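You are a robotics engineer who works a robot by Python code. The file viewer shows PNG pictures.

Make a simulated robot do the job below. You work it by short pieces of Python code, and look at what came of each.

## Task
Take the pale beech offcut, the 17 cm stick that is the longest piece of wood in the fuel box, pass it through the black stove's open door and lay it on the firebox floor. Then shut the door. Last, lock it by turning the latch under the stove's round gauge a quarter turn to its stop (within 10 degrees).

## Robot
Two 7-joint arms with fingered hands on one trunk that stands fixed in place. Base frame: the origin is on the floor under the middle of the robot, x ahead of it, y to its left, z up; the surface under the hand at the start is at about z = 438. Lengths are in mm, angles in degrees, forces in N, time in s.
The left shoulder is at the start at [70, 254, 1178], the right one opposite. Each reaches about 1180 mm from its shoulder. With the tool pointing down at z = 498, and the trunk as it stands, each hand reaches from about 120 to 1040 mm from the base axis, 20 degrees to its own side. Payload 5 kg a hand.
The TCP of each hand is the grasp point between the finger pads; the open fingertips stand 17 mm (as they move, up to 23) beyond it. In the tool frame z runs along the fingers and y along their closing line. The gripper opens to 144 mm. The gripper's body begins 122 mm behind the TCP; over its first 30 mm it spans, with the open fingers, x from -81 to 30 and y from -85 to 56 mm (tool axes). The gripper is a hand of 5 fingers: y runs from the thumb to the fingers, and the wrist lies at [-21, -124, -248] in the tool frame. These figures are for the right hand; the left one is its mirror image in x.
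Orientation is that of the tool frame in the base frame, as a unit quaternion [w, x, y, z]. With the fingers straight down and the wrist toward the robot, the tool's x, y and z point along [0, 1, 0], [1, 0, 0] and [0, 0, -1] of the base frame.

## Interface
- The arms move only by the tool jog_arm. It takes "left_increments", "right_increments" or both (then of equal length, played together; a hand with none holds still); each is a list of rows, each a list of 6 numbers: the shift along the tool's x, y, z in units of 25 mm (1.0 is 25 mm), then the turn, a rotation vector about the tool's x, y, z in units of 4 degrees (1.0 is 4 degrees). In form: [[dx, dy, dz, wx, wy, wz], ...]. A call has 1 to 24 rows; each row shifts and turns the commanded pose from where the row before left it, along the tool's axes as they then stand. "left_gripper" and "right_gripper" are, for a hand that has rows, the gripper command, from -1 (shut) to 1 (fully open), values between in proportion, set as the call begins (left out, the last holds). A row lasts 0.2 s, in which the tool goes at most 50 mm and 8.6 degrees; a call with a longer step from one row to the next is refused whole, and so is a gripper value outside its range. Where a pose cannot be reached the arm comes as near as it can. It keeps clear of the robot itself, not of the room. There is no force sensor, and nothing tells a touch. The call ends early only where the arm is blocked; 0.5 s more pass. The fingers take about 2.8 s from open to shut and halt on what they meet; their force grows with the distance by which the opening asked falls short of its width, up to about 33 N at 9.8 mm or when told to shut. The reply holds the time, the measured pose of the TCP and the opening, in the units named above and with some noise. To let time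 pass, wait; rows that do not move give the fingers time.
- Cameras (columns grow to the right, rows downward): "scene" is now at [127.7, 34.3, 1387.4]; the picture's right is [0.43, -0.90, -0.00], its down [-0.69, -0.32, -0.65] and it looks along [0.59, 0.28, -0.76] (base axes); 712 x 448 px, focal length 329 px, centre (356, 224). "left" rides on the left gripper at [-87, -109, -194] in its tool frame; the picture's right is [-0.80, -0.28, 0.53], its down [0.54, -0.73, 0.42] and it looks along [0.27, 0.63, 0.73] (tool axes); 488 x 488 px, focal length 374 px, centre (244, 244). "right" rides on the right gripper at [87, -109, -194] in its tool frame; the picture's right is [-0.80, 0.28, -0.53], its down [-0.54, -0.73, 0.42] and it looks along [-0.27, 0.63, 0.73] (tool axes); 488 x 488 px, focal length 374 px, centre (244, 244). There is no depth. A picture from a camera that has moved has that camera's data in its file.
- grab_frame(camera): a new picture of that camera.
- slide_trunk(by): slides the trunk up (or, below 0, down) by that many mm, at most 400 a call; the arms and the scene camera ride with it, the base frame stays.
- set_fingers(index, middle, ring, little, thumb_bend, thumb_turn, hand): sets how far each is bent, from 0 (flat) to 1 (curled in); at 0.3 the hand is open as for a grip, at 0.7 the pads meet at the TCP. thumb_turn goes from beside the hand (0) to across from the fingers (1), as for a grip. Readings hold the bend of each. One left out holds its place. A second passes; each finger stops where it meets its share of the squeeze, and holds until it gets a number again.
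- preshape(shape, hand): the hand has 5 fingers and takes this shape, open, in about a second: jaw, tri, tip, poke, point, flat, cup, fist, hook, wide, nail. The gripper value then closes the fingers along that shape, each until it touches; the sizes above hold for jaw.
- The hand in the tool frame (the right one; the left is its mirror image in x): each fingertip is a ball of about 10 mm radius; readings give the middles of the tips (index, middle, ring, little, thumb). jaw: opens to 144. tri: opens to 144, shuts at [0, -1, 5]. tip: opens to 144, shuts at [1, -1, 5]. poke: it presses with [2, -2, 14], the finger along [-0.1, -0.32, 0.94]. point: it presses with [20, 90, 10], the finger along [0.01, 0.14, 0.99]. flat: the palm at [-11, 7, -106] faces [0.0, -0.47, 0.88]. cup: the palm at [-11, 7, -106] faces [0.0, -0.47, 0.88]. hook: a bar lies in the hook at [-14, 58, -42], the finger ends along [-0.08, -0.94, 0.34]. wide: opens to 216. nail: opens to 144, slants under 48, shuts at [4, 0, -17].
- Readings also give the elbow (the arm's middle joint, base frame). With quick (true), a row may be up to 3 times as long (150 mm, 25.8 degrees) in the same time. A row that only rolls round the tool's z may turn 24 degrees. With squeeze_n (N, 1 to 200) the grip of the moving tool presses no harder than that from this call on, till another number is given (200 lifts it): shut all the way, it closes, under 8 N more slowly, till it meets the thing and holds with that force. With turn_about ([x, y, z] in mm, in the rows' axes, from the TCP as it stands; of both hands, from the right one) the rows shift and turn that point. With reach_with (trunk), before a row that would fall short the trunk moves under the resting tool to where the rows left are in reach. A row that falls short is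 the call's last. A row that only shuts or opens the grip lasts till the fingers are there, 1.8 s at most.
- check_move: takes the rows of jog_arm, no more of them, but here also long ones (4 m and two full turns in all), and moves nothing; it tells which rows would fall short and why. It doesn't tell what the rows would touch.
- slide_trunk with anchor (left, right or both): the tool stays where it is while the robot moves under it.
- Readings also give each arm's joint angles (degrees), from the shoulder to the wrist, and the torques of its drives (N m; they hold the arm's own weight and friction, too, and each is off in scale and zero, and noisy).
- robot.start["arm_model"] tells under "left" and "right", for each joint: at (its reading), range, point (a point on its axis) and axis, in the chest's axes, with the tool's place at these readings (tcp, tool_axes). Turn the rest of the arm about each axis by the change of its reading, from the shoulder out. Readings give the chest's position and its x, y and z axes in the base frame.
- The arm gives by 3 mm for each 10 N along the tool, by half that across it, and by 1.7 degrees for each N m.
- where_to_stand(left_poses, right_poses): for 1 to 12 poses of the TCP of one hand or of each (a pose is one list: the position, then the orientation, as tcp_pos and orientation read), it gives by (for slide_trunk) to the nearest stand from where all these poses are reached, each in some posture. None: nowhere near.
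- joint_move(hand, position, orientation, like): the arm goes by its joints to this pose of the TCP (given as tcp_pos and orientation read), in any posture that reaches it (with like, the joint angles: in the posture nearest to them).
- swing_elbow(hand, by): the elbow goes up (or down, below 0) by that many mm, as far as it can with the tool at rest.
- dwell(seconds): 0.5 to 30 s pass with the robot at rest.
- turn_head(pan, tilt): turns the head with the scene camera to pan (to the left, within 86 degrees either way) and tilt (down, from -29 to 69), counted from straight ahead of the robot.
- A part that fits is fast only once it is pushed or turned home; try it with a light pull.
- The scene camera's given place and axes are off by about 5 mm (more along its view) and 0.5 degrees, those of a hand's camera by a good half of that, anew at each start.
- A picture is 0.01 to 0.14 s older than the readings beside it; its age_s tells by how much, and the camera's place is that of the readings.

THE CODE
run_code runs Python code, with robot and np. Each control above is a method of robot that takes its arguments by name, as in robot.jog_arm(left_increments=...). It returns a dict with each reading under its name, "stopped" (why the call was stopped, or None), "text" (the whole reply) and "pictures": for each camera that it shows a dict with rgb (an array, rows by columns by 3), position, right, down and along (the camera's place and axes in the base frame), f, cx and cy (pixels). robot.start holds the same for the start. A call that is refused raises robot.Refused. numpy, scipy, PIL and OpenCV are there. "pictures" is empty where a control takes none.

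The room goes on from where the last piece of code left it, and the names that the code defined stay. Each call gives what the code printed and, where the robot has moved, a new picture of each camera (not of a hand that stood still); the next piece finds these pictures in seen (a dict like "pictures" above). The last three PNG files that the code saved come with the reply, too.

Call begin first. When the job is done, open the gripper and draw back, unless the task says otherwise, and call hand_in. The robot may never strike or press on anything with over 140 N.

Request:
begin()

```text
The code runs in /workdir/runs/start0.
time_s: 0.0
left_tcp_pos: [492.9, 452.8, 1065.7]
left_orientation: [-0.001, 0.707, 0.707, 0.0]
left_gripper_width: 143.5
left_shape: jaw
left_bend: [0.3, 0.3, 0.3, 0.3, 0.3, 0.97]
left_fingertips: [[-9.5, 80.9, 4.7], [15.8, 82.4, 6.1], [38.8, 83.4, 0.4], [60.9, 79.3, -26.0], [0.3, -82.7, 2.7]]
left_joint angles: [3.9, 71.9, 30.9, 137.6, 77.0, -98.6, 36.9]
left_joint torques: [17.0, 28.09, 11.87, -2.14, -2.0, 1.51, 0.14]
left_elbow: [106.8, 708.5, 1053.0]
right_tcp_pos: [698.0, -492.2, 1171.1]
right_orientation: [-0.001, 0.707, 0.707, 0.0]
right_gripper_width: 143.4
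right_shape: jaw
right_bend: [0.3, 0.3, 0.3, 0.3, 0.3, 0.97]
right_fingertips: [[9.3, 81.2, 4.9], [-15.7, 82.1, 5.7], [-38.4, 83.8, 0.5], [-60.5, 80.5, -26.1], [-0.9, -82.9, 2.9]]
right_joint angles: [77.4, 68.4, -41.4, 103.5, 74.3, -94.6, 27.2]
right_joint torques: [28.06, 5.96, 19.53, 1.94, -1.24, 1.99, 0.14]
right_elbow: [264.8, -680.8, 1161.0]
trunk travel left (down, up): [-275.0, 665.0]
chest position: [4.6, -0.2, 1177.5]
chest axes: [[1.0, 0.0, -0.0039], [0.0, 1.0, 0.0], [0.0039, 0.0, 1.0]]
head pan, tilt: [25.4, 49.2]
at 0 s; pictures: scene, right, left
```

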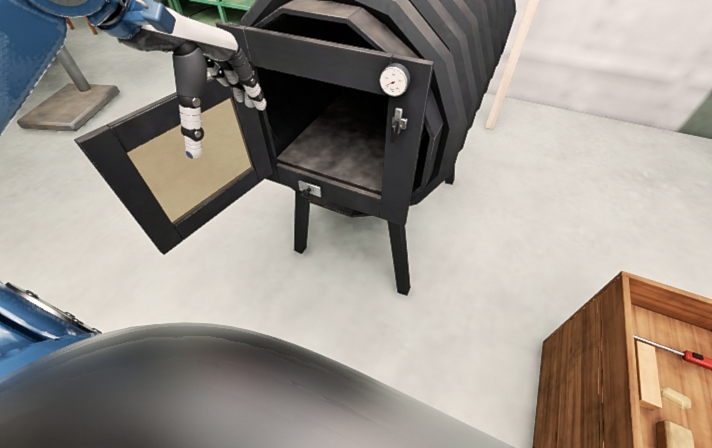

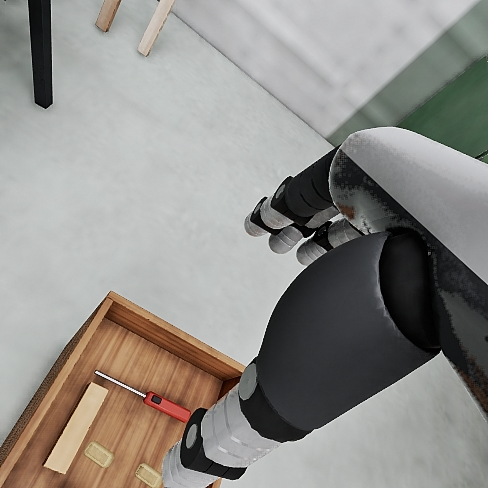

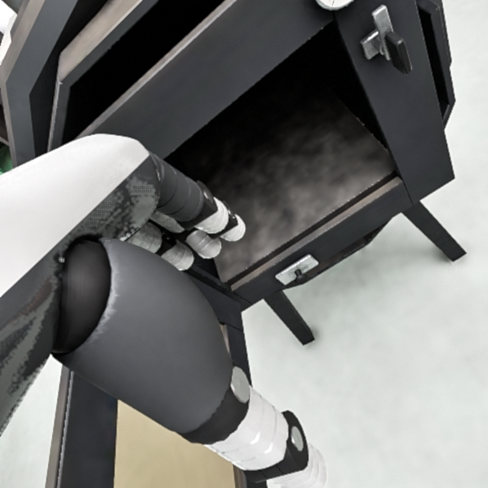

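```python
import json, pickle
from PIL import Image
print(robot.start.keys())
print(robot.start['arm_model'])
P0=robot.start['pictures']
for k,v in P0.items():
    print(k,{a:b for a,b in v.items() if a!='rgb'})
def big(p,name,s=2,box=None):
    im=Image.fromarray(np.asarray(p['rgb']).astype(np.uint8))
    if box: im=im.crop(box)
    im=im.resize((int(im.width*s),int(im.height*s)),Image.BICUBIC); im.save(name)
big(P0['scene'],'s0.png')
r=robot.turn_head(pan=-35,tilt=55)
print(r['text'])
```

```text
dict_keys(['stopped', 'text', 'time_s', 'left_tcp_pos', 'left_orientation', 'left_gripper_width', 'left_shape', 'left_bend', 'left_fingertips', 'left_joint angles', 'left_joint torques', 'left_elbow', 'right_tcp_pos', 'right_orientation', 'right_gripper_width', 'right_shape', 'right_bend', 'right_fingertips', 'right_joint angles', 'right_joint torques', 'right_elbow', 'trunk travel left (down, up)', 'chest position', 'chest axes', 'head pan, tilt', 'pictures', 'arm_model'])
{'left': {'at': [3.89, 71.86, 30.9, 137.62, 77.03, -98.64, 36.94], 'range': [[-66.0, 170.0], [-23.0, 147.0], [-147.0, 147.0], [2.0, 144.0], [-164.0, 164.0], [-115.0, 115.0], [-172.0, 172.0]], 'point': [[65.4, 171.7, 0.7], [65.4, 253.7, 0.7], [68.6, 387.2, -42.9], [104.7, 704.1, -125.4], [200.8, 648.6, -35.7], [358.5, 474.1, 140.3], [391.9, 474.1, 96.6]], 'axis': [[0.0, -1.0, 0.0], [0.9974, 0.0, 0.0717], [-0.0223, -0.9503, 0.3106], [0.5708, -0.2672, -0.7764], [-0.5368, 0.5942, -0.599], [-0.4775, -0.7993, -0.365], [-0.6071, -0.0001, 0.7946]], 'slides': [False, False, False, False, False, False, False], 'tcp': [484.4, 452.8, -107.1], 'tool_axes': [[-0.0002, 1.0, 0.0001], [1.0, 0.0002, 0.0067], [0.0067, 0.0001, -1.0]]}, 'right': {'at': [77.38, 68.38, -41.44, 103.54, 74.27, -94.57, 27.16], 'range': [[-66.0, 170.0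], [-23.0, 147.0], [-147.0, 147.0], [2.0, 144.0], [-164.0, 164.0], [-115.0, 115.0], [-172.0, 172.0]], 'point': [[65.4, -171.7, 0.7], [65.4, -253.7, 0.7], [115.9, -384.2, -10.4], [260.6, -680.2, -15.2], [370.0, -647.1, 70.2], [562.8, -513.5, 247.0], [596.2, -513.5, 203.3]], 'axis': [[0.0, -1.0, 0.0], [-0.2147, 0.0, -0.9767], [0.3599, -0.9296, -0.0791], [-0.5385, -0.2762, 0.7961], [0.6565, 0.4547, 0.6018], [0.3625, -0.8899, 0.277], [0.6072, 0.0, -0.7946]], 'slides': [False, False, False, False, False, False, False], 'tcp': [688.8, -492.2, -0.4], 'tool_axes': [[0.0002, 1.0, 0.0002], [1.0, -0.0002, 0.0067], [0.0067, 0.0002, -1.0]]}}
scene {'position': array([ 127.7,   34.3, 1387.4]), 'right': array([ 0.4284, -0.9036, -0.0017]), 'down': array([-0.6862, -0.3241, -0.6512]), 'along': array([ 0.5879,  0.2801, -0.7589]), 'f': 328.8, 'cx': 356.0, 'cy': 224.0, 'age_s': 0.038}
right {'position': array([ 588.6, -404.1, 1365.2]), 'right': array([ 0.283 , -0.7966,  0.5343]), 'down': array([-0.7266, -0.5416, -0.4226]), 'along': array([ 0.6261, -0.2686, -0.7321]), 'f': 373.8, 'cx': 244.0, 'cy': 244.0, 'age_s': 0.026}
left {'position': array([ 383.5,  367.3, 1259.8]), 'right': array([-0.284 , -0.7959, -0.5347]), 'down': array([-0.7261,  0.5427, -0.4222]), 'along': array([ 0.6262,  0.2683, -0.7321]), 'f': 373.8, 'cx': 244.0, 'cy': 244.0, 'age_s': 0.041}
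time_s: 1.7
left_tcp_pos: [492.9, 453.1, 1065.8]
left_orientation: [-0.001, 0.707, 0.707, 0.0]
left_gripper_width: 143.5
left_shape: jaw
left_bend: [0.3, 0.3, 0.3, 0.3, 0.3, 0.97]
left_fingertips: [[-9.5, 80.9, 4.7], [15.8, 82.4, 6.1], [38.8, 83.4, 0.4], [60.9, 79.3, -26.0], [0.3, -82.7, 2.7]]
left_joint angles: [3.9, 71.9, 30.9, 137.6, 77.1, -98.7, 36.9]
left_joint torques: [16.87, 27.96, 11.93, -2.21, -1.99, 1.6, 0.18]
left_elbow: [108.9, 702.5, 1053.0]
right_tcp_pos: [697.9, -492.4, 1170.8]
right_orientation: [-0.001, 0.707, 0.707, 0.0]
right_gripper_width: 143.4
right_shape: jaw
right_bend: [0.3, 0.3, 0.3, 0.3, 0.3, 0.97]
right_fingertips: [[9.3, 81.2, 4.9], [-15.7, 82.1, 5.7], [-38.4, 83.8, 0.5], [-60.5, 80.5, -26.1], [-0.9, -82.9, 2.9]]
right_joint angles: [77.4, 68.4, -41.4, 103.5, 74.3, -94.6, 27.1]
right_joint torques: [27.81, 5.6, 19.82, 2.7, -0.85, 2.27, 0.21]
right_elbow: [264.8, -680.8, 1161.0]
trunk travel left (down, up): [-275.0, 665.0]
chest position: [4.5, -0.3, 1177.5]
chest axes: [[1.0, 0.0, -0.0038], [0.0, 1.0, 0.0001], [0.0038, -0.0001, 1.0]]
head pan, tilt: [-35.0, 55.1]
at 2 s; pictures: scene, s0.png
```

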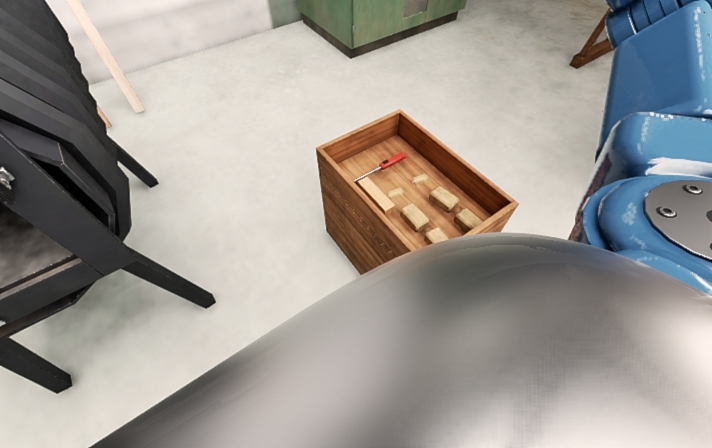

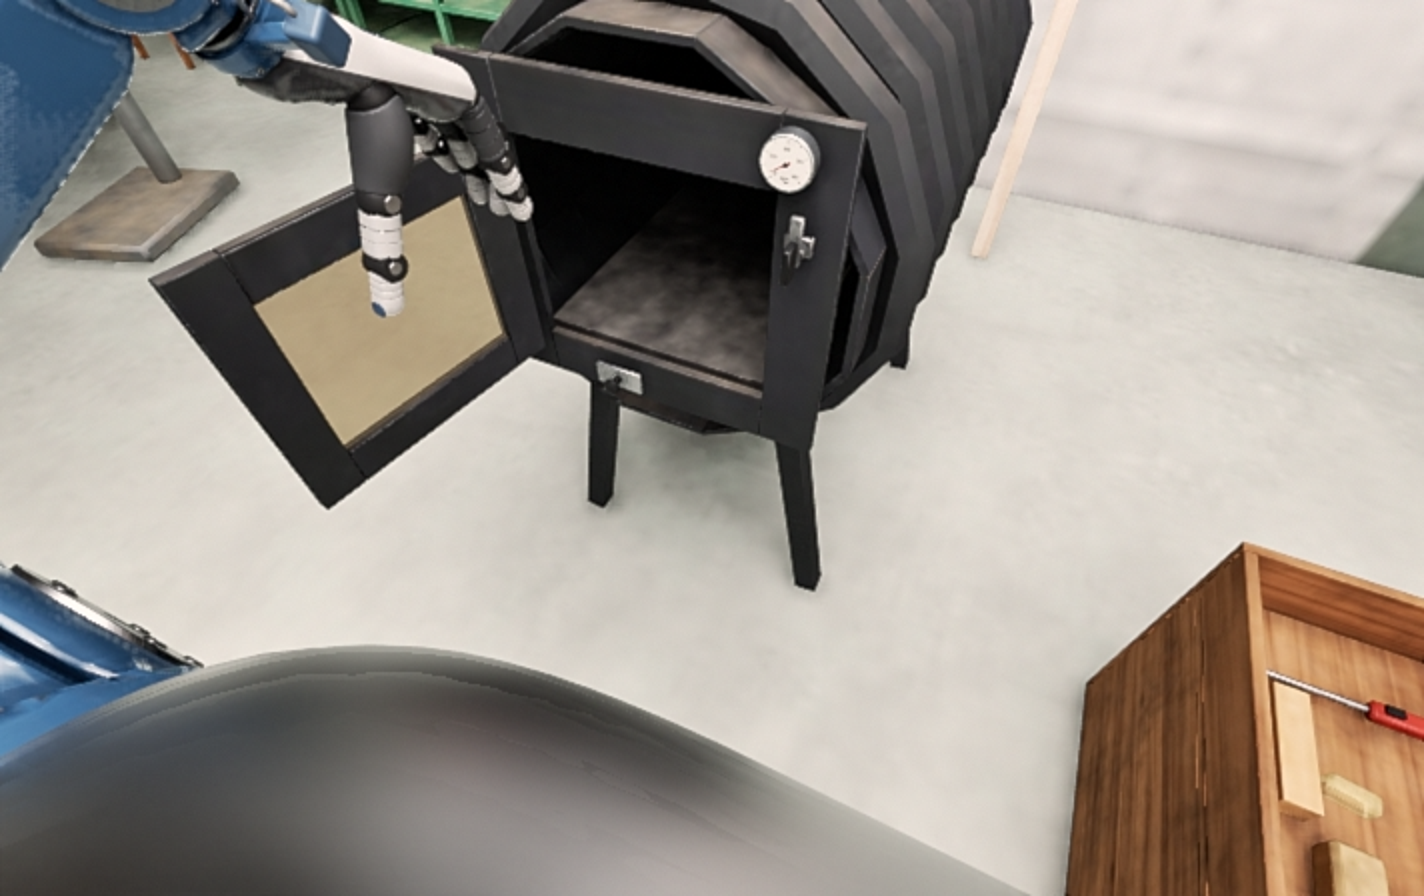

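```python
from scipy.spatial.transform import Rotation as Rot
from PIL import ImageDraw
def ray(p,u,v):
    d=np.array(p['along'])+np.array(p['right'])*(u-p['cx'])/p['f']+np.array(p['down'])*(v-p['cy'])/p['f']
    return np.array(p['position'],float), d/np.linalg.norm(d)
def onz(p,u,v,z):
    o,d=ray(p,u,v); return o+d*(z-o[2])/d[2]
def onplane(p,u,v,p0,n):
    o,d=ray(p,u,v); n=np.array(n,float); return o+d*((np.array(p0)-o)@n)/(d@n)
def tri(*obs):
    A=np.zeros((3,3));b=np.zeros(3);R=[]
    for p,u,v in obs:
        o,d=ray(p,u,v);M=np.eye(3)-np.outer(d,d);A+=M;b+=M@o;R.append((o,M))
    x=np.linalg.solve(A,b)
    return x.round(1),[round(float(np.linalg.norm(M@(x-o))),1) for o,M in R]
def proj(p,X):
    d=np.array(X,float)-np.array(p['position']);z=d@np.array(p['along'])
    return np.array([p['cx']+p['f']*(d@np.array(p['right']))/z,p['cy']+p['f']*(d@np.array(p['down']))/z])
def crop(p,name,box,s=4,gamma=1.0,grid=20,pts=None):
    a=np.asarray(p['rgb']).astype(float)/255
    a=(a**gamma*255).astype(np.uint8)
    im=Image.fromarray(a).crop(box); im=im.resize((int(im.width*s),int(im.height*s)),Image.BICUBIC)
    d=ImageDraw.Draw(im)
    if grid:
        for u in range((box[0]//grid+1)*grid,box[2],grid):
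            x=(u-box[0])*s; d.line([(x,0),(x,8)],fill=(255,0,0)); d.text((x+2,8),str(u),fill=(255,255,0))
        for v in range((box[1]//grid+1)*grid,box[3],grid):
            y=(v-box[1])*s; d.line([(0,y),(8,y)],fill=(255,0,0)); d.text((10,y-4),str(v),fill=(255,255,0))
        for u in range((box[0]//grid+1)*grid,box[2],grid):
            for v in range((box[1]//grid+1)*grid,box[3],grid):
                x=(u-box[0])*s;y=(v-box[1])*s; d.ellipse([x-1,y-1,x+1,y+1],fill=(0,255,255))
    if pts is not None:
        for X in pts:
            u,v=proj(p,X);x=(u-box[0])*s;y=(v-box[1])*s; d.ellipse([x-3,y-3,x+3,y+3],outline=(255,0,255))
    im.save(name)
S1=seen['scene']; S0=P0['scene']; L0=P0['left']; R0=P0['right']
crop(S1,'a.png',(300,90,540,290),5)
crop(S0,'b.png',(200,10,460,240),5,gamma=0.6)
crop(L0,'c.png',(200,0,488,360),3.5,gamma=0.6)
```

```text
at 2 s; pictures: a.png, b.png, c.png
```

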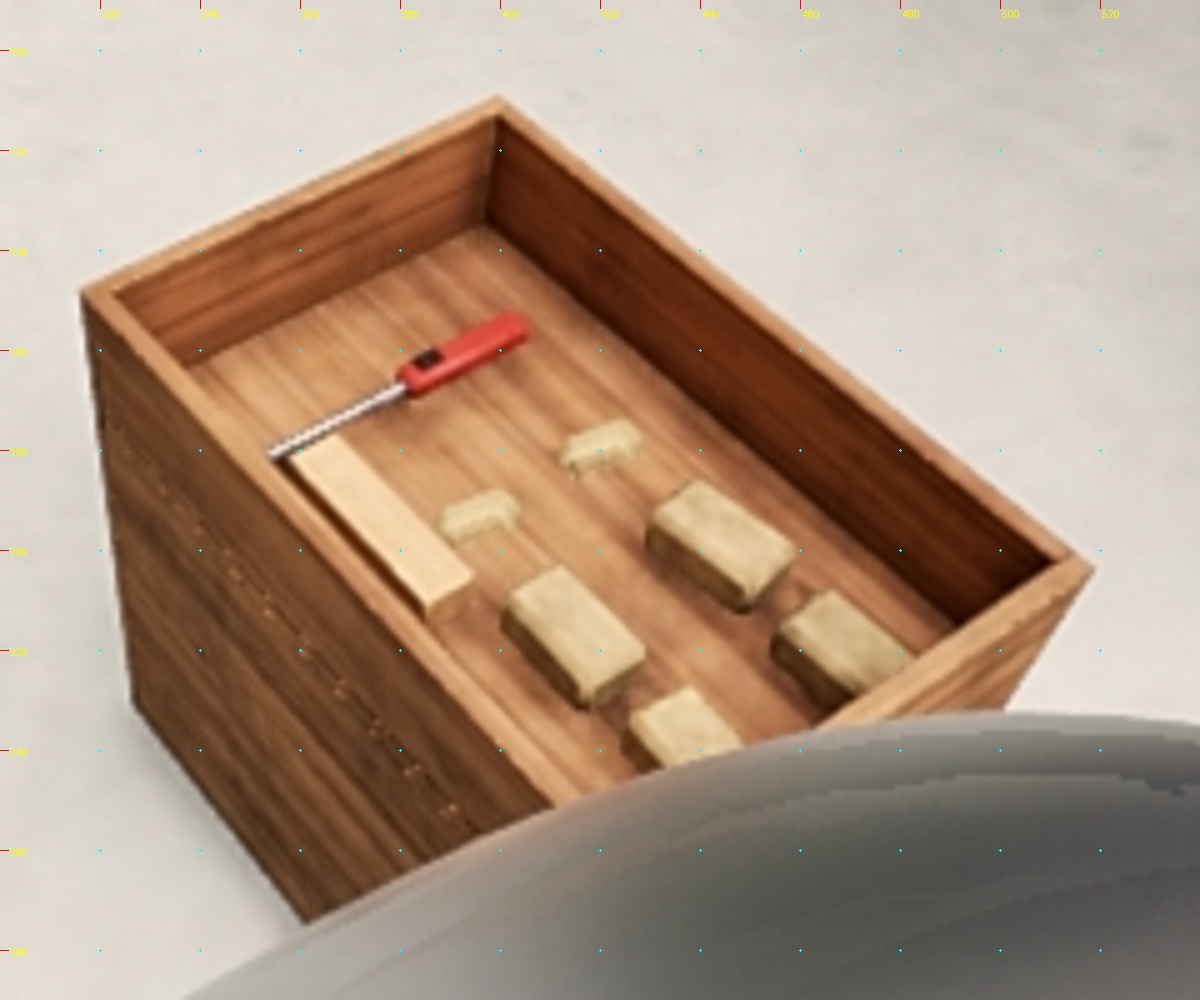

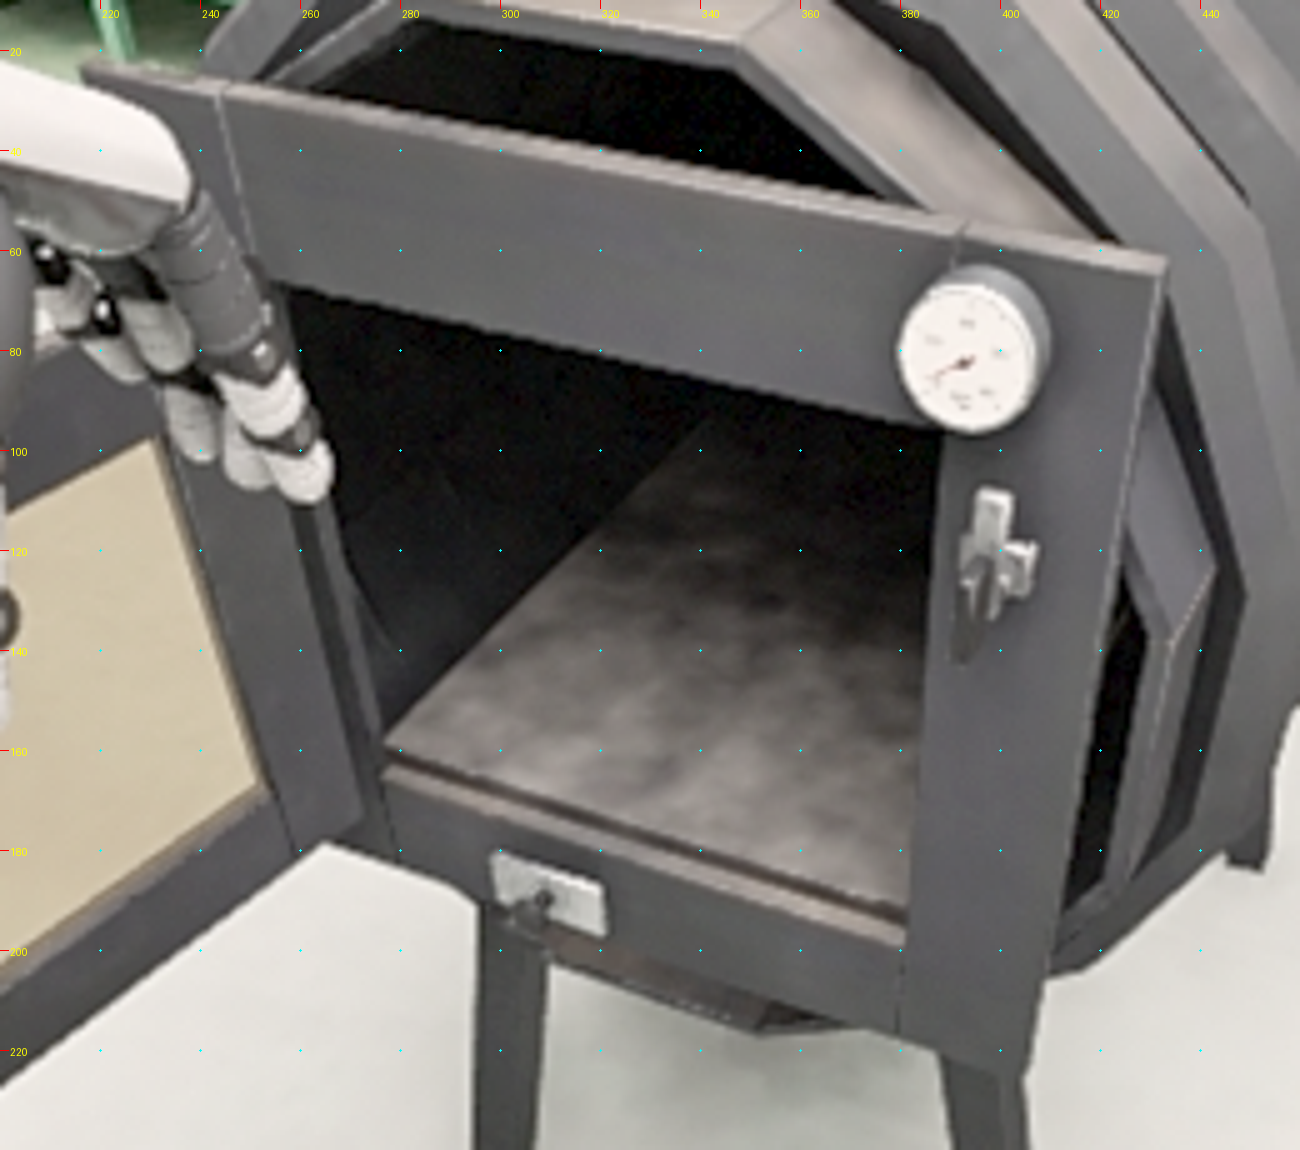

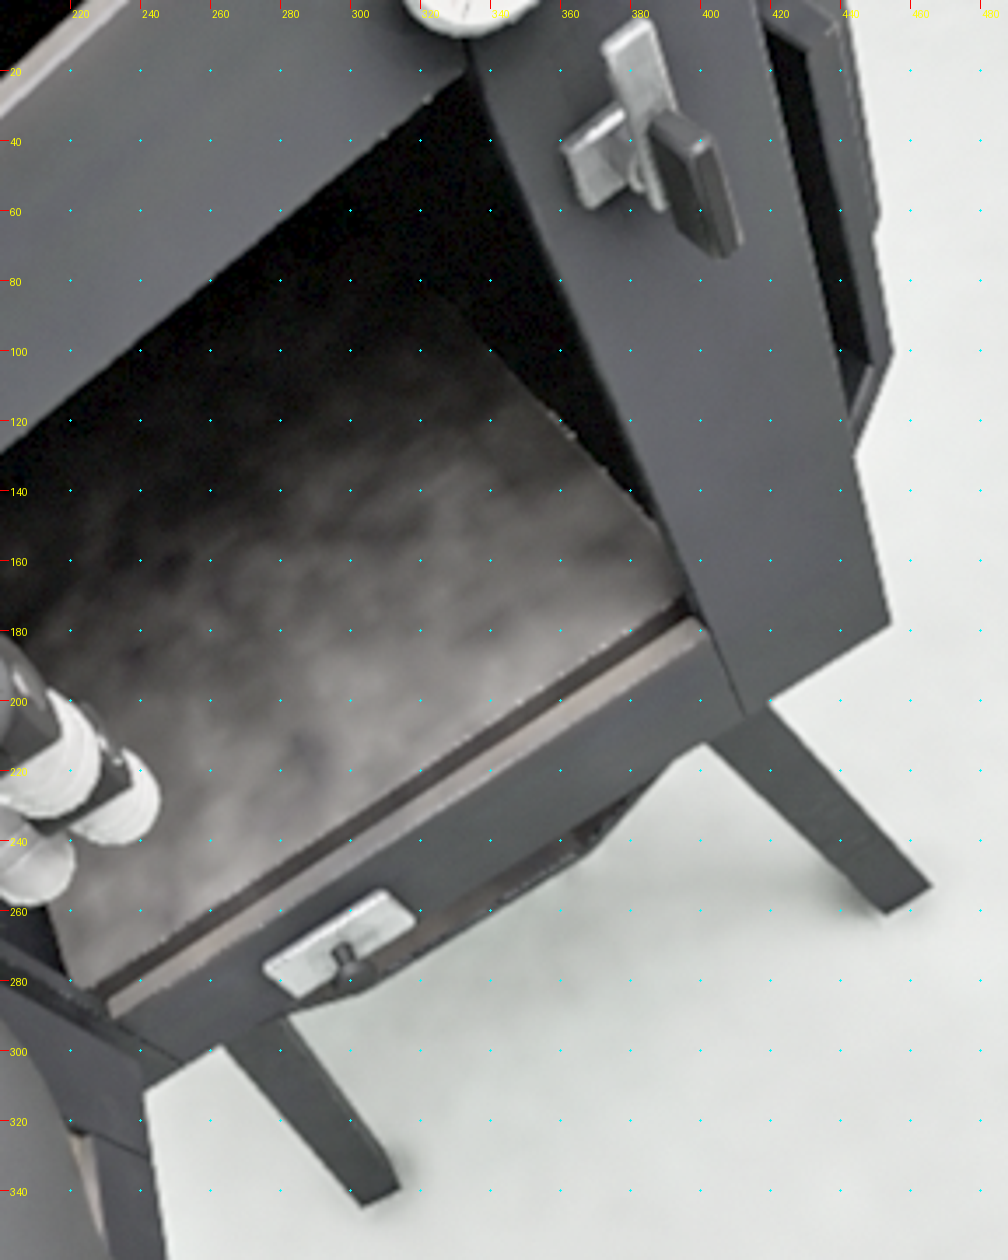

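```python
pts={'open TR':((389,96),(334,21)),'open BR':((381,199.5),(401,179)),'open BL':((277,165),(232,290)),'plate BR':((405,225),(454.5,178)),
'tongue top':((399,108),(379,8)),'handle end':((392,142),(407,73)),'slider TL':((298,180),(275,276)),'slider TR':((320.5,186.5),(309,254)),'door hinge bottom':((264.5,178.5),(240.5,312)),
'leg R':((404,294),(459,257)),'leg L':((300,252),(309,342))}
for k,(a,b) in pts.items(): print(k,tri((S0,*a),(L0,*b)))
crop(R0,'a.png',(0,270,260,488),5)
crop(S0,'b.png',(60,60,300,270),5,gamma=0.6)
crop(S0,'c.png',(520,250,712,448),5)
```

```text
open TR (array([ 787.5,  266.7, 1013.7]), [1.9, 1.9])
open BR (array([788.9, 264.9, 690.8]), [2.1, 2.1])
open BL (array([784.2, 632.8, 695.7]), [0.8, 0.8])
plate BR (array([784.7, 181.2, 615.5]), [1.5, 1.5])
tongue top (array([ 755.6,  230.3, 1011.2]), [0.8, 0.8])
handle end (array([731.5, 231. , 939.2]), [1.0, 1.0])
slider TL (array([771.6, 547.2, 673.8]), [1.6, 1.6])
slider TR (array([777.1, 469. , 669.9]), [0.4, 0.4])
door hinge bottom (array([729.5, 637.9, 685.2]), [8.9, 8.9])
leg R (array([916.4, 159.2, -20. ]), [1.9, 1.9])
leg L (array([914.2, 738. , -19.5]), [2.7, 2.7])
at 2 s; pictures: a.png, b.png, c.png
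```

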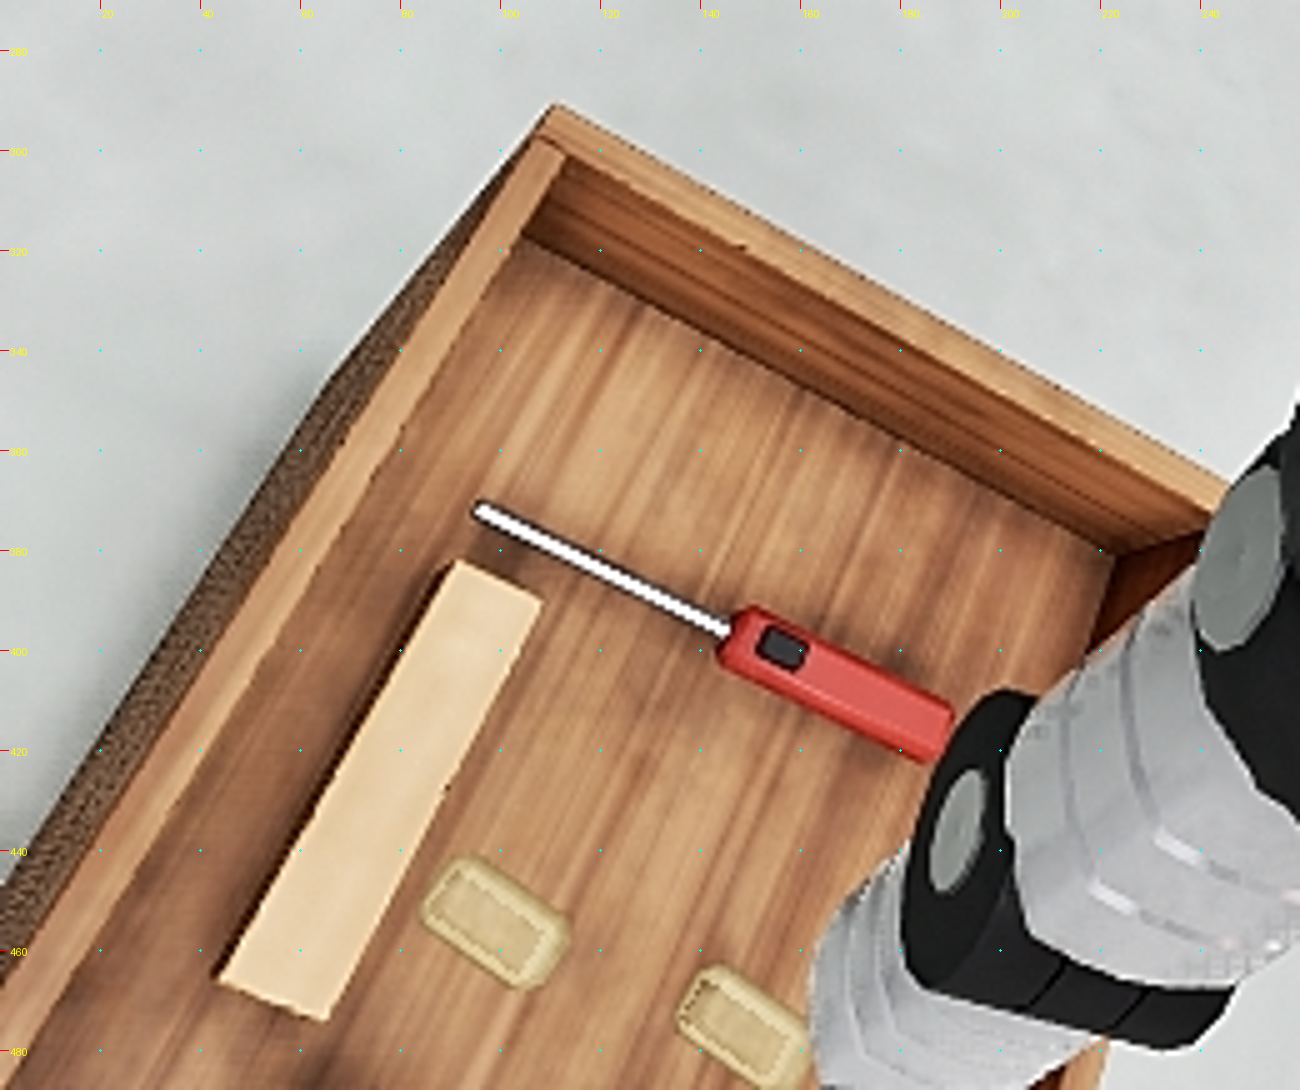

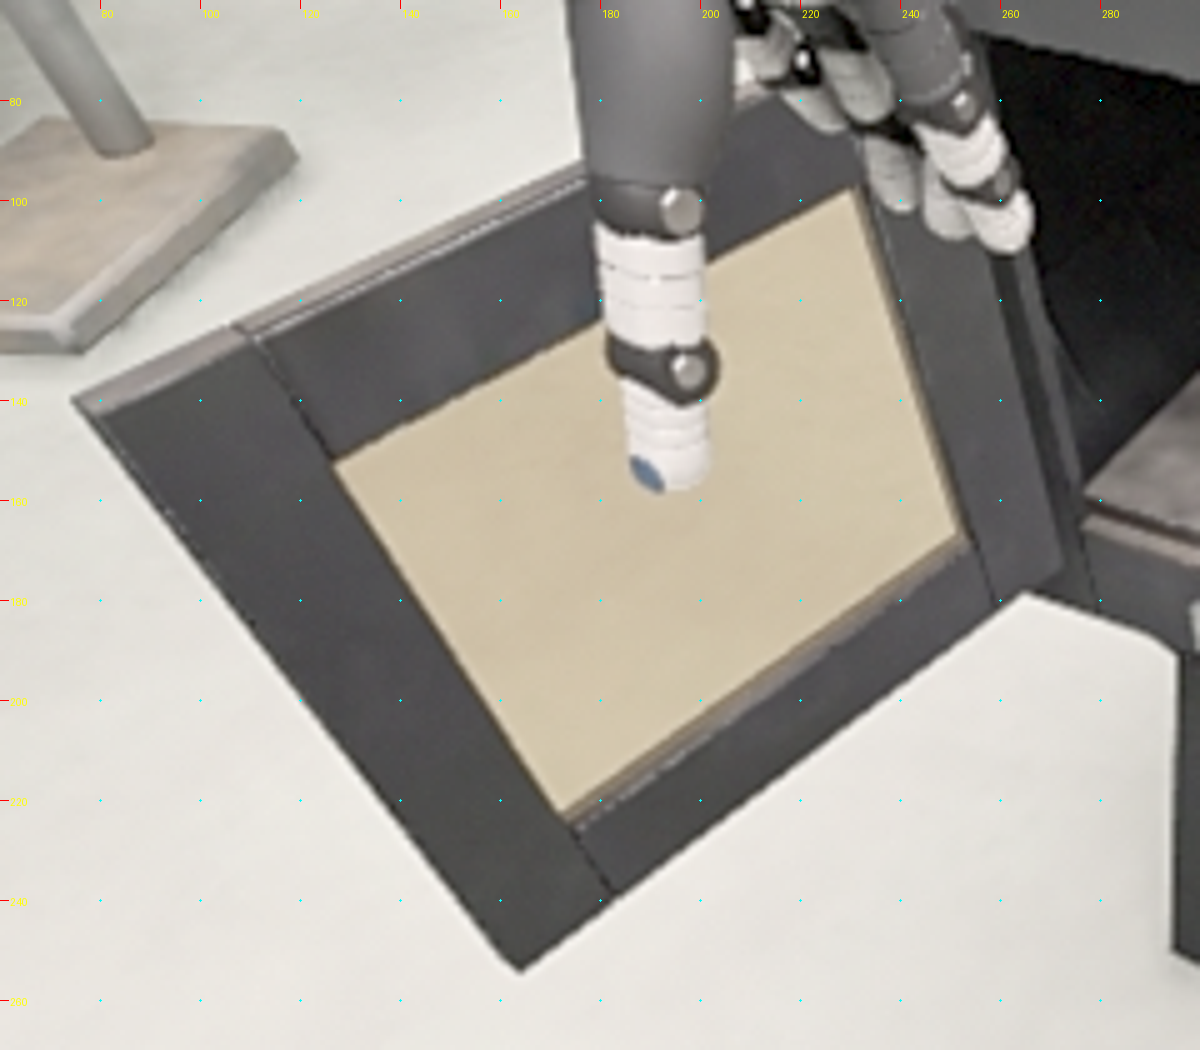

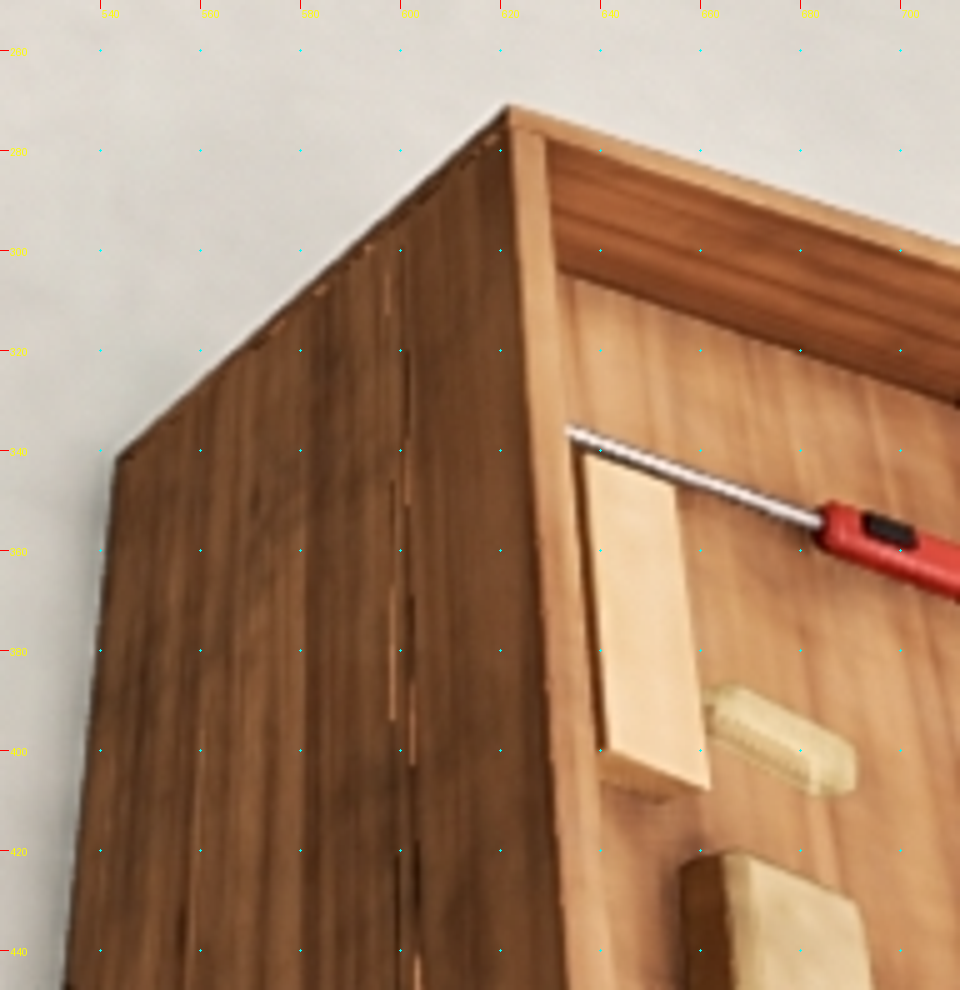

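```python
print('stick far-left',tri((S1,358,181),(R0,91.4,382),(S0,637,341)))
print('stick far-right',tri((S1,367.5,177),(R0,108.5,390),(S0,655,347)))
print('stick near-left',tri((S1,385,210.5),(R0,43.6,466),(S0,641.5,399.5)))
print('stick near-right',tri((S1,394.8,205),(R0,65,474),(S0,662,407.6)))
print('box corner FL',tri((S1,316,148),(R0,111,290.5),(S0,621.6,271)))
print('box inner floor FR',tri((S1,397,135),(R0,223,381)))
print('lighter tip',tri((S1,354,181.5),(R0,95,371.5),(S0,633,336)))
print('block1',tri((S1,396,192),(R0,99,454),(S0,677,397)))
for n,(u,v) in {'FL':(316,148),'FR':(400,109),'NR':(519,203.5),'Lside':(410,250)}.items(): print(n,onz(S1,u,v,540))
for n,(u,v) in {'top free in':(79,143),'top free out':(74.5,140),'top':(177,93)}.items(): print(n,onz(S0,u,v,1025))
for n,(u,v) in {'bot free':(164,254),'bot hinge':(272,174)}.items(): print(n,onz(S0,u,v,680))
```

```text
stick far-left (array([ 781.7, -520.8,  476. ]), [1.5, 2.2, 3.5])
stick far-right (array([ 781.6, -562.5,  475.5]), [3.2, 3.5, 4.4])
stick near-left (array([ 617.3, -519.4,  476.3]), [2.1, 1.7, 3.6])
stick near-right (array([ 617.8, -562.7,  476.1]), [2.3, 2.4, 4.1])
box corner FL (array([ 950.7, -450. ,  548.1]), [2.0, 3.0, 3.7])
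box inner floor FR (array([ 939.9, -836.9,  427.2]), [0.9, 0.9])
lighter tip (array([ 807. , -520.4,  455. ]), [3.9, 4.5, 6.3])
block1 (array([ 668.9, -608.8,  464. ]), [0.9, 3.6, 3.6])
FL [ 956.82356026 -451.98923891  540.        ]
FR [ 959.34770337 -854.48763622  540.        ]
NR [ 355.4930861  -858.72061508  540.        ]
Lside [ 424.6351767  -454.55505173  540.        ]
top free in [ 368.09040142  714.8490653  1025.        ]
top free out [ 370.7602017   731.11213981 1025.        ]
top [ 584.27413703  689.38739791 1025.        ]
bot free [365.82718496 707.81977954 680.        ]
bot hinge [752.89128833 635.27773374 680.        ]
at 2 s; pictures: none, as the robot has not moved
```

```python
AM=robot.start['arm_model']
st={'r':r}
def upd(r):
    st['r']=r
    if r.get('stopped'): print('STOPPED:',r['stopped'])
    return r
def q2R(q): return Rot.from_quat([q[1],q[2],q[3],q[0]]).as_matrix()
def R2q(R):
    q=Rot.from_matrix(R).as_quat(); return [float(q[3]),float(q[0]),float(q[1]),float(q[2])]
def pose(h,r=None):
    r=r or st['r']; return np.array(r[h+'_tcp_pos'],float),q2R(r[h+'_orientation'])
def RX(a): return Rot.from_euler('x',a,degrees=True).as_matrix()
def RY(a): return Rot.from_euler('y',a,degrees=True).as_matrix()
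def RZ(a): return Rot.from_euler('z',a,degrees=True).as_matrix()
RD=np.array([[0,1,0],[1,0,0],[0,0,-1.]])
def rows_between(p0,R0_,p1,R1,step=25,astep=5,n=None):
    rv=Rot.from_matrix(R0_.T@R1).as_rotvec()
    if n is None: n=max(1,int(np.ceil(max(np.linalg.norm(p1-p0)/step,np.degrees(np.linalg.norm(rv))/astep))))
    rows=[];Rc=R0_.copy()
    for i in range(n):
        d=Rc.T@((p1-p0)/n); w=rv/n
        rows.append([float(x) for x in list(d/25)+list(np.degrees(w)/4)]); Rc=Rc@Rot.from_rotvec(w).as_matrix()
    return rows
def play(h,rows,**kw):
    for i in range(0,len(rows),24):
        r=upd(robot.jog_arm(**{h+'_increments':rows[i:i+24]},**kw))
        if r.get('stopped'): break
    return r
def goto(h,p1,R1=None,step=25,astep=5,**kw):
    p0,R0_=pose(h); p1=np.array(p1,float); R1=R0_ if R1 is None else R1
    r=play(h,rows_between(p0,R0_,p1,R1,step,astep),**kw)
    p,R=pose(h); print(h,'at',p,'err',(p-p1).round(1),'ang',round(np.degrees(Rot.from_matrix(R.T@R1).magnitude()),1),'q',r[h+'_joint angles'],'elbow',r[h+'_elbow'],'w',r[h+'_gripper_width'])
    return r
def chk(h,p1,R1=None):
    p0,R0_=pose(h); p1=np.array(p1,float); R1=R0_ if R1 is None else R1
    c=robot.check_move(**{h+'_increments':rows_between(p0,R0_,p1,R1,n=12)}); print(c['text']); return c
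def fk(h,q,chest=None):
    m=AM[h]; T=np.eye(4); pts=[]
    for i in range(7):
        a=np.array(m['axis'][i]);a=a/np.linalg.norm(a);p=np.array(m['point'][i])
        pts.append(T[:3,:3]@p+T[:3,3])
        R=Rot.from_rotvec(a*np.radians(q[i]-m['at'][i])).as_matrix();Ti=np.eye(4);Ti[:3,:3]=R;Ti[:3,3]=p-R@p;T=T@Ti
    c=np.array(st['r']['chest position']) if chest is None else np.array(chest,float)
    C=np.array(st['r']['chest axes']).T
    tcp=T[:3,:3]@np.array(m['tcp'])+T[:3,3]; Rt=T[:3,:3]@np.array(m['tool_axes']).T
    return C@tcp+c, C@Rt, np.array(pts)@C.T+c
from scipy.optimize import least_squares
def ik(h,p,R,q0,chest=None,w=0.02):
    lo,hi=np.array(AM[h]['range']).T
    def f(q):
        t,Rt,_=fk(h,q,chest); return np.r_[t-p,Rot.from_matrix(Rt@R.T).as_rotvec()*300,w*(q-q0)]
    s=least_squares(f,np.clip(q0,lo+2.1,hi-2.1),bounds=(lo+2,hi-2)); return s.x,np.linalg.norm(s.fun[:6])
for h in ('left','right'): print(fk(h,r[h+'_joint angles']))
Rpick=RZ(90)@RD@RX(-12)
print(Rpick.round(2))
print(robot.where_to_stand(right_poses=[[745,-541,458]+R2q(Rpick),[745,-541,650]+R2q(Rpick)])['text'])
```

```text
(array([ 488.16571959,  452.66581659, 1068.63009847]), array([[ 3.87588317e-04,  1.00002860e+00,  1.41852122e-03],
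       [ 9.99999491e-01, -3.88670072e-04,  9.61419591e-04],
       [ 9.63296174e-04,  1.41812849e-03, -1.00002821e+00]]), array([[  69.90266   ,  171.39993   , 1177.96865   ],
       [  69.90266   ,  253.39993   , 1177.97685   ],
       [  72.93824535,  386.93476849, 1134.47156891],
       [ 108.72410315,  703.90217325, 1052.09307877],
       [ 205.17541651,  648.37948796, 1141.40253658],
       [ 363.58573045,  473.82510081, 1316.71170955],
       [ 396.7547019 ,  473.84345411, 1272.8356033 ]]))
(array([ 693.11828605, -492.98314542, 1174.90321352]), array([[ 1.50185694e-04,  1.00002517e+00,  3.00145182e-03],
       [ 9.99999965e-01, -1.50338560e-04,  3.71134949e-04],
       [ 3.70242892e-04,  3.00143635e-03, -1.00002512e+00]]), array([[  69.90266   , -172.00007   , 1177.93431   ],
       [  69.90266   , -254.00007   , 1177.92611   ],
       [ 120.31995832, -384.51700342, 1166.64870628],
       [ 264.88955834, -680.57298725, 1161.36185498],
       [ 374.57709332, -647.63284736, 1246.45590577],
       [ 568.03433404, -514.33179605, 1422.76567835],
       [ 601.27272047, -514.32264065, 1378.94213118]]))
[[-1.    0.    0.  ]
 [ 0.    0.98  0.21]
 [ 0.    0.21 -0.98]]
by: None
at 2 s; pictures: scene
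```

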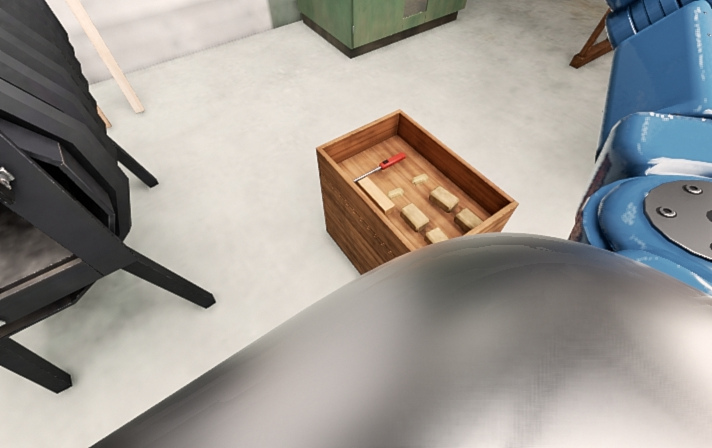

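```python
rng=np.random.default_rng(0)
def ikbest(h,p,R,chest,n=6,q0=None):
    lo,hi=np.array(AM[h]['range']).T; best=None
    for i in range(n):
        qq=np.array(AM[h]['at']) if i==0 and q0 is None else (q0 if i==0 else lo+(hi-lo)*rng.uniform(.15,.85,7))
        q,e=ik(h,np.array(p,float),R,np.array(qq),chest,w=0.005)
        if best is None or e<best[1]-0.5: best=(q,e)
        if e<1: break
    return best
for yaw in (90,-90):
  for phi in (0,15,30):
    for tl in (0,12):
      for x in (660,745):
        R=RY(-phi)@RX(tl)@RZ(yaw)@RD
        q,e=ikbest('right',[x,-541,458],R,[4.5,0,903],n=3)
        t=robot.where_to_stand(right_poses=[[x,-541,458]+R2q(R)])['text']
        w=np.array([x,-541,458])+R@np.array([-21,-124,-248])
        print(yaw,phi,tl,x,'z',R[:,2].round(2),'wrist',w.round(),q.round(),round(e,1),t)
```

```text
90 0 0 660 z [ 0.  0. -1.] wrist [ 681. -665.  706.] [ 37.  59. -34.  74. 102. -89. -88.] 0.0 by: -200.0
90 0 0 745 z [ 0.  0. -1.] wrist [ 766. -665.  706.] [ 50.  48. -37.  54.  95. -95. -94.] 0.0 by: -200.0
90 0 12 660 z [ 0.    0.21 -0.98] wrist [ 681. -714.  675.] [ 34.  54. -23.  65. 106. -97. -94.] 0.0 by: -200.0
90 0 12 745 z [ 0.    0.21 -0.98] wrist [ 766. -714.  675.] [  51.   44.  -30.   42.   98. -101. -102.] 0.0 by: None
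90 15 0 660 z [ 0.26  0.   -0.97] wrist [ 616. -665.  703.] [ 24.  65. -24.  85. 104. -74. -95.] 0.0 by: -200.0
90 15 0 745 z [ 0.26  0.   -0.97] wrist [ 701. -665.  703.] [ 39.  55. -30.  70.  98. -81. -98.] 0.0 by: -200.0
90 15 12 660 z [ 0.25  0.21 -0.94] wrist [ 624. -714.  673.] [  21.   55.   -9.   75.  104.  -89. -102.] 0.0 by: -200.0
90 15 12 745 z [ 0.25  0.21 -0.94] wrist [ 709. -714.  673.] [  39.   49.  -21.   58.  102.  -91. -107.] 0.0 by: -200.0
90 30 0 660 z [ 0.5   0.   -0.87] wrist [ 554. -665.  683.] [   4.   54.    5.   93.   93.  -74. -103.] 0.0 by: -200.0
90 30 0 745 z [ 0.5   0.   -0.87] wrist [ 639. -665.  683.] [  24.   57.  -18.   80.   99.  -69. -106.] 0.0 by: -200.0
90 30 12 660 z [ 0.49  0.21 -0.85] wrist [ 570. -714.  656.] [   9.   47.    9.   83.   98.  -87. -112.] 0.0 by: -200.0
90 30 12 745 z [ 0.49  0.21 -0.85] wrist [ 655. -714.  656.] [  26.   49.   -8.   68.  102.  -83. -116.] 0.0 by: -200.0
-90 0 0 660 z [ 0.  0. -1.] wrist [ 639. -417.  706.] [  43.   59.  -53.  102.   36. -110.  120.] 0.0 by: -100.0
-90 0 0 745 z [ 0.  0. -1.] wrist [ 724. -417.  706.] [  50.   50.  -55.   87.   32. -108.  113.] 0.0 by: -200.0
-90 0 12 660 z [ 0.    0.21 -0.98] wrist [ 639. -471.  726.] [  44.   63.  -52.  100.   49. -101.  118.] 0.0 by: -100.0
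-90 0 12 745 z [ 0.    0.21 -0.98] wrist [ 724. -471.  726.] [  50.   53.  -52.   85.   44. -101.  111.] 0.0 by: -200.0
-90 15 0 660 z [ 0.26  0.   -0.97] wrist [ 576. -417.  692.] [  35.   64.  -49.  111.   29. -100.  131.] 0.0 by: 0.0
-90 15 0 745 z [ 0.26  0.   -0.97] wrist [ 661. -417.  692.] [ 41.  55. -49.  97.  25. -99. 123.] 0.0 by: -100.0
-90 15 12 660 z [ 0.25  0.21 -0.94] wrist [ 570. -471.  712.] [ 36.  70. -50. 109.  42. -87. 130.] 0.0 by: 0.0
-90 15 12 745 z [ 0.25  0.21 -0.94] wrist [ 655. -471.  712.] [ 40.  59. -46.  96.  38. -90. 120.] 0.0 by: -100.0
-90 30 0 660 z [ 0.5   0.   -0.87] wrist [ 518. -417.  662.] [ 25.  68. -46. 117.  18. -91. 145.] 0.0 by: 0.0
-90 30 0 745 z [ 0.5   0.   -0.87] wrist [ 603. -417.  662.] [ 29.  57. -42. 105.  15. -91. 134.] 0.0 by: -100.0
-90 30 12 660 z [ 0.49  0.21 -0.85] wrist [ 508. -471.  680.] [ 29.  76. -52. 116.  30. -74. 145.] 0.0 by: 0.0
-90 30 12 745 z [ 0.49  0.21 -0.85] wrist [ 593. -471.  680.] [ 25.  61. -35. 104.  26. -79. 129.] 0.0 by: -100.0
at 2 s; pictures: scene
```

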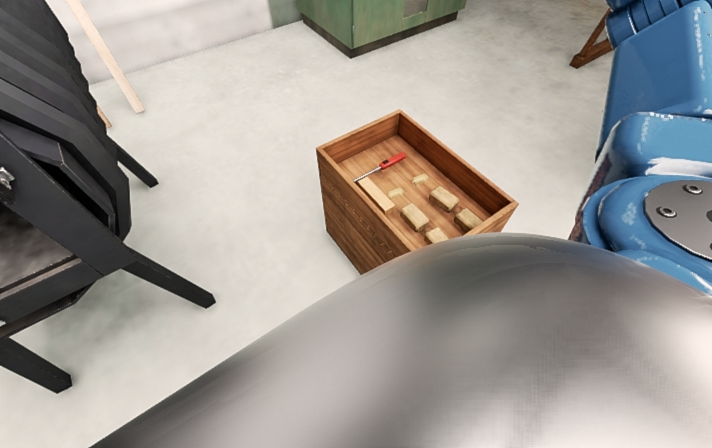

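```python
Rv=RZ(60)@RD
chk('right',[560,-330,1230],Rv)
goto('right',[560,-330,1230],Rv,right_gripper=-0.05)
r=upd(robot.turn_head(pan=-42,tilt=12))
print(r['right_bend'],r['right_fingertips'],r['right_gripper_width'])
def toolgrid(p,h,name,xpl=9,s=4,yr=(-140,120),zr=(-200,20)):
    t,R=pose(h)
    G=[(y,z,proj(p,t+R@np.array([xpl,y,z]))) for y in range(yr[0],yr[1]+1,20) for z in range(zr[0],zr[1]+1,20)]
    U=np.array([g[2] for g in G]);box=[int(max(0,U[:,0].min()-20)),int(max(0,U[:,1].min()-20)),int(U[:,0].max()+20),int(U[:,1].max()+20)]
    im=Image.fromarray(np.asarray(p['rgb'])).crop(box);im=im.resize((im.width*s,im.height*s),Image.BICUBIC);d=ImageDraw.Draw(im)
    for y,z,(u,v) in G:
        x_,y_=(u-box[0])*s,(v-box[1])*s; d.ellipse([x_-2,y_-2,x_+2,y_+2],fill=(255,0,0) if y and z else (0,255,0))
        if z==zr[1]: d.text((x_-8,y_+6),str(y),fill=(255,0,0))
        if y==yr[1]: d.text((x_-30,y_-4),str(z),fill=(255,0,0))
    im.save(name)
p=robot.grab_frame(camera='scene')['pictures']['scene']
toolgrid(p,'right','a.png',s=5)
```

```text
every row is in reach
right fingertips at the last pose, as now bent (base frame): [[591.0, -255.0, 1226.0], [613.0, -267.0, 1225.0], [634.0, -277.0, 1231.0], [651.0, -291.0, 1257.0], [517.0, -402.0, 1228.0]]
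right at [ 559.  -331.9 1230.3] err [-1.  -1.9  0.3] ang 0.4 q [78.0, 62.5, -31.8, 111.5, 109.2, -99.3, -5.6] elbow [303.2, -657.0, 1167.0] w 68.2
[0.51, 0.51, 0.51, 0.51, 0.51, 1.0] [[7.8, 44.3, 6.4], [-14.5, 44.9, 5.1], [-38.7, 44.7, 0.3], [-61.6, 48.4, -17.8], [0.1, -45.9, 4.2]] 68.2
at 6 s; pictures: scene, right, a.png
```

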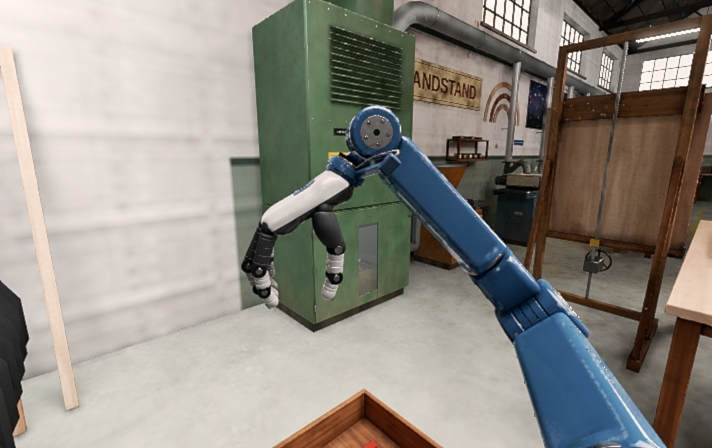

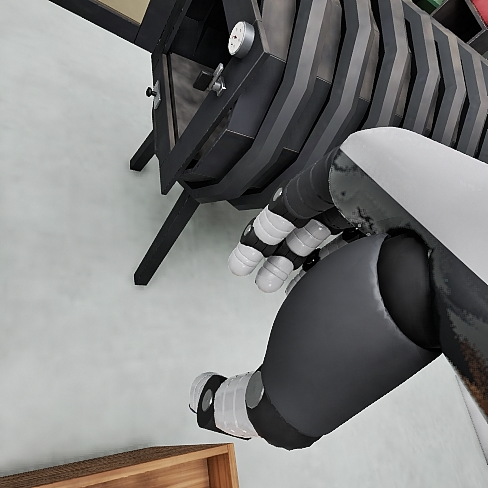

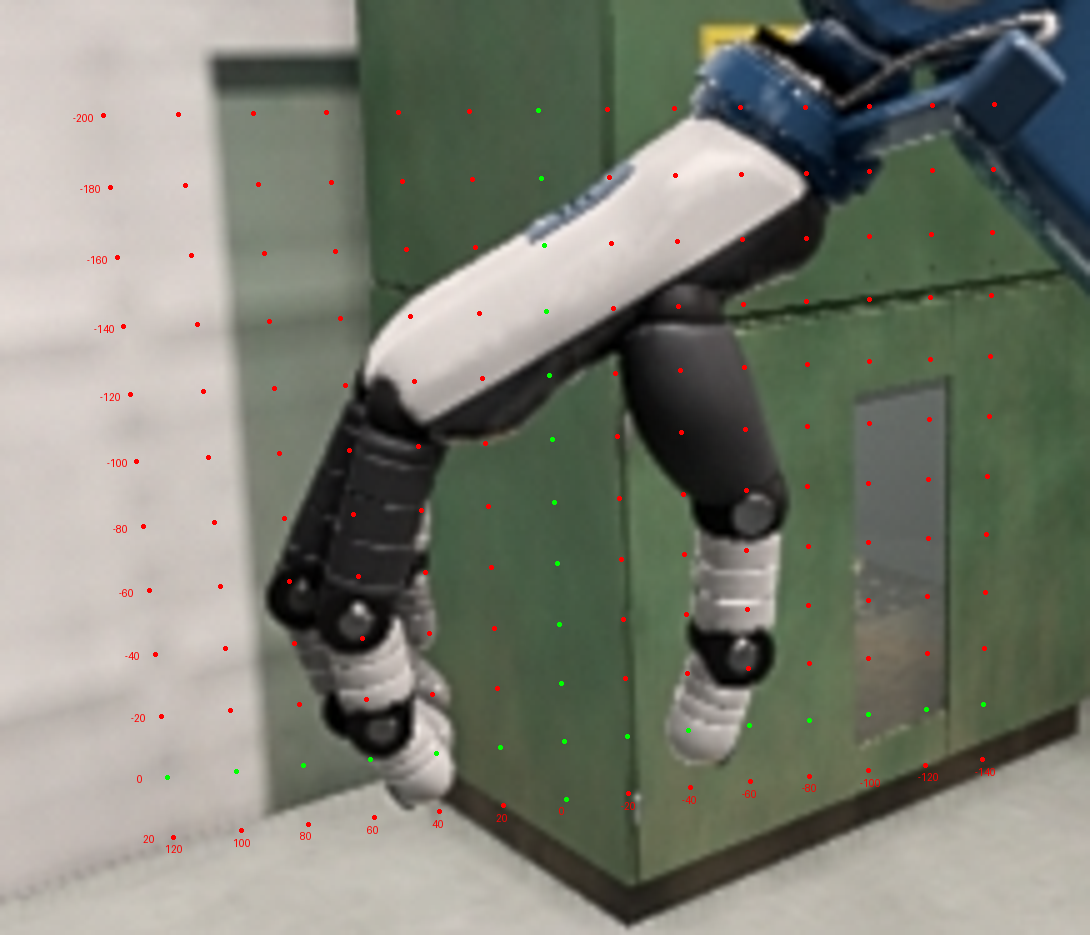

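```python
R1=seen['right']
r=upd(robot.turn_head(pan=70,tilt=40)); p=robot.grab_frame(camera='scene')['pictures']['scene']; big(p,'a.png',1.5); SL=p
r=upd(robot.turn_head(pan=-80,tilt=40)); p=robot.grab_frame(camera='scene')['pictures']['scene']; big(p,'b.png',1.5)
r=upd(robot.turn_head(pan=10,tilt=30)); 
crop(R1,'c.png',(130,0,290,200),6,gamma=0.6)
```

```text
at 13 s; pictures: scene, a.png, b.png, c.png
```

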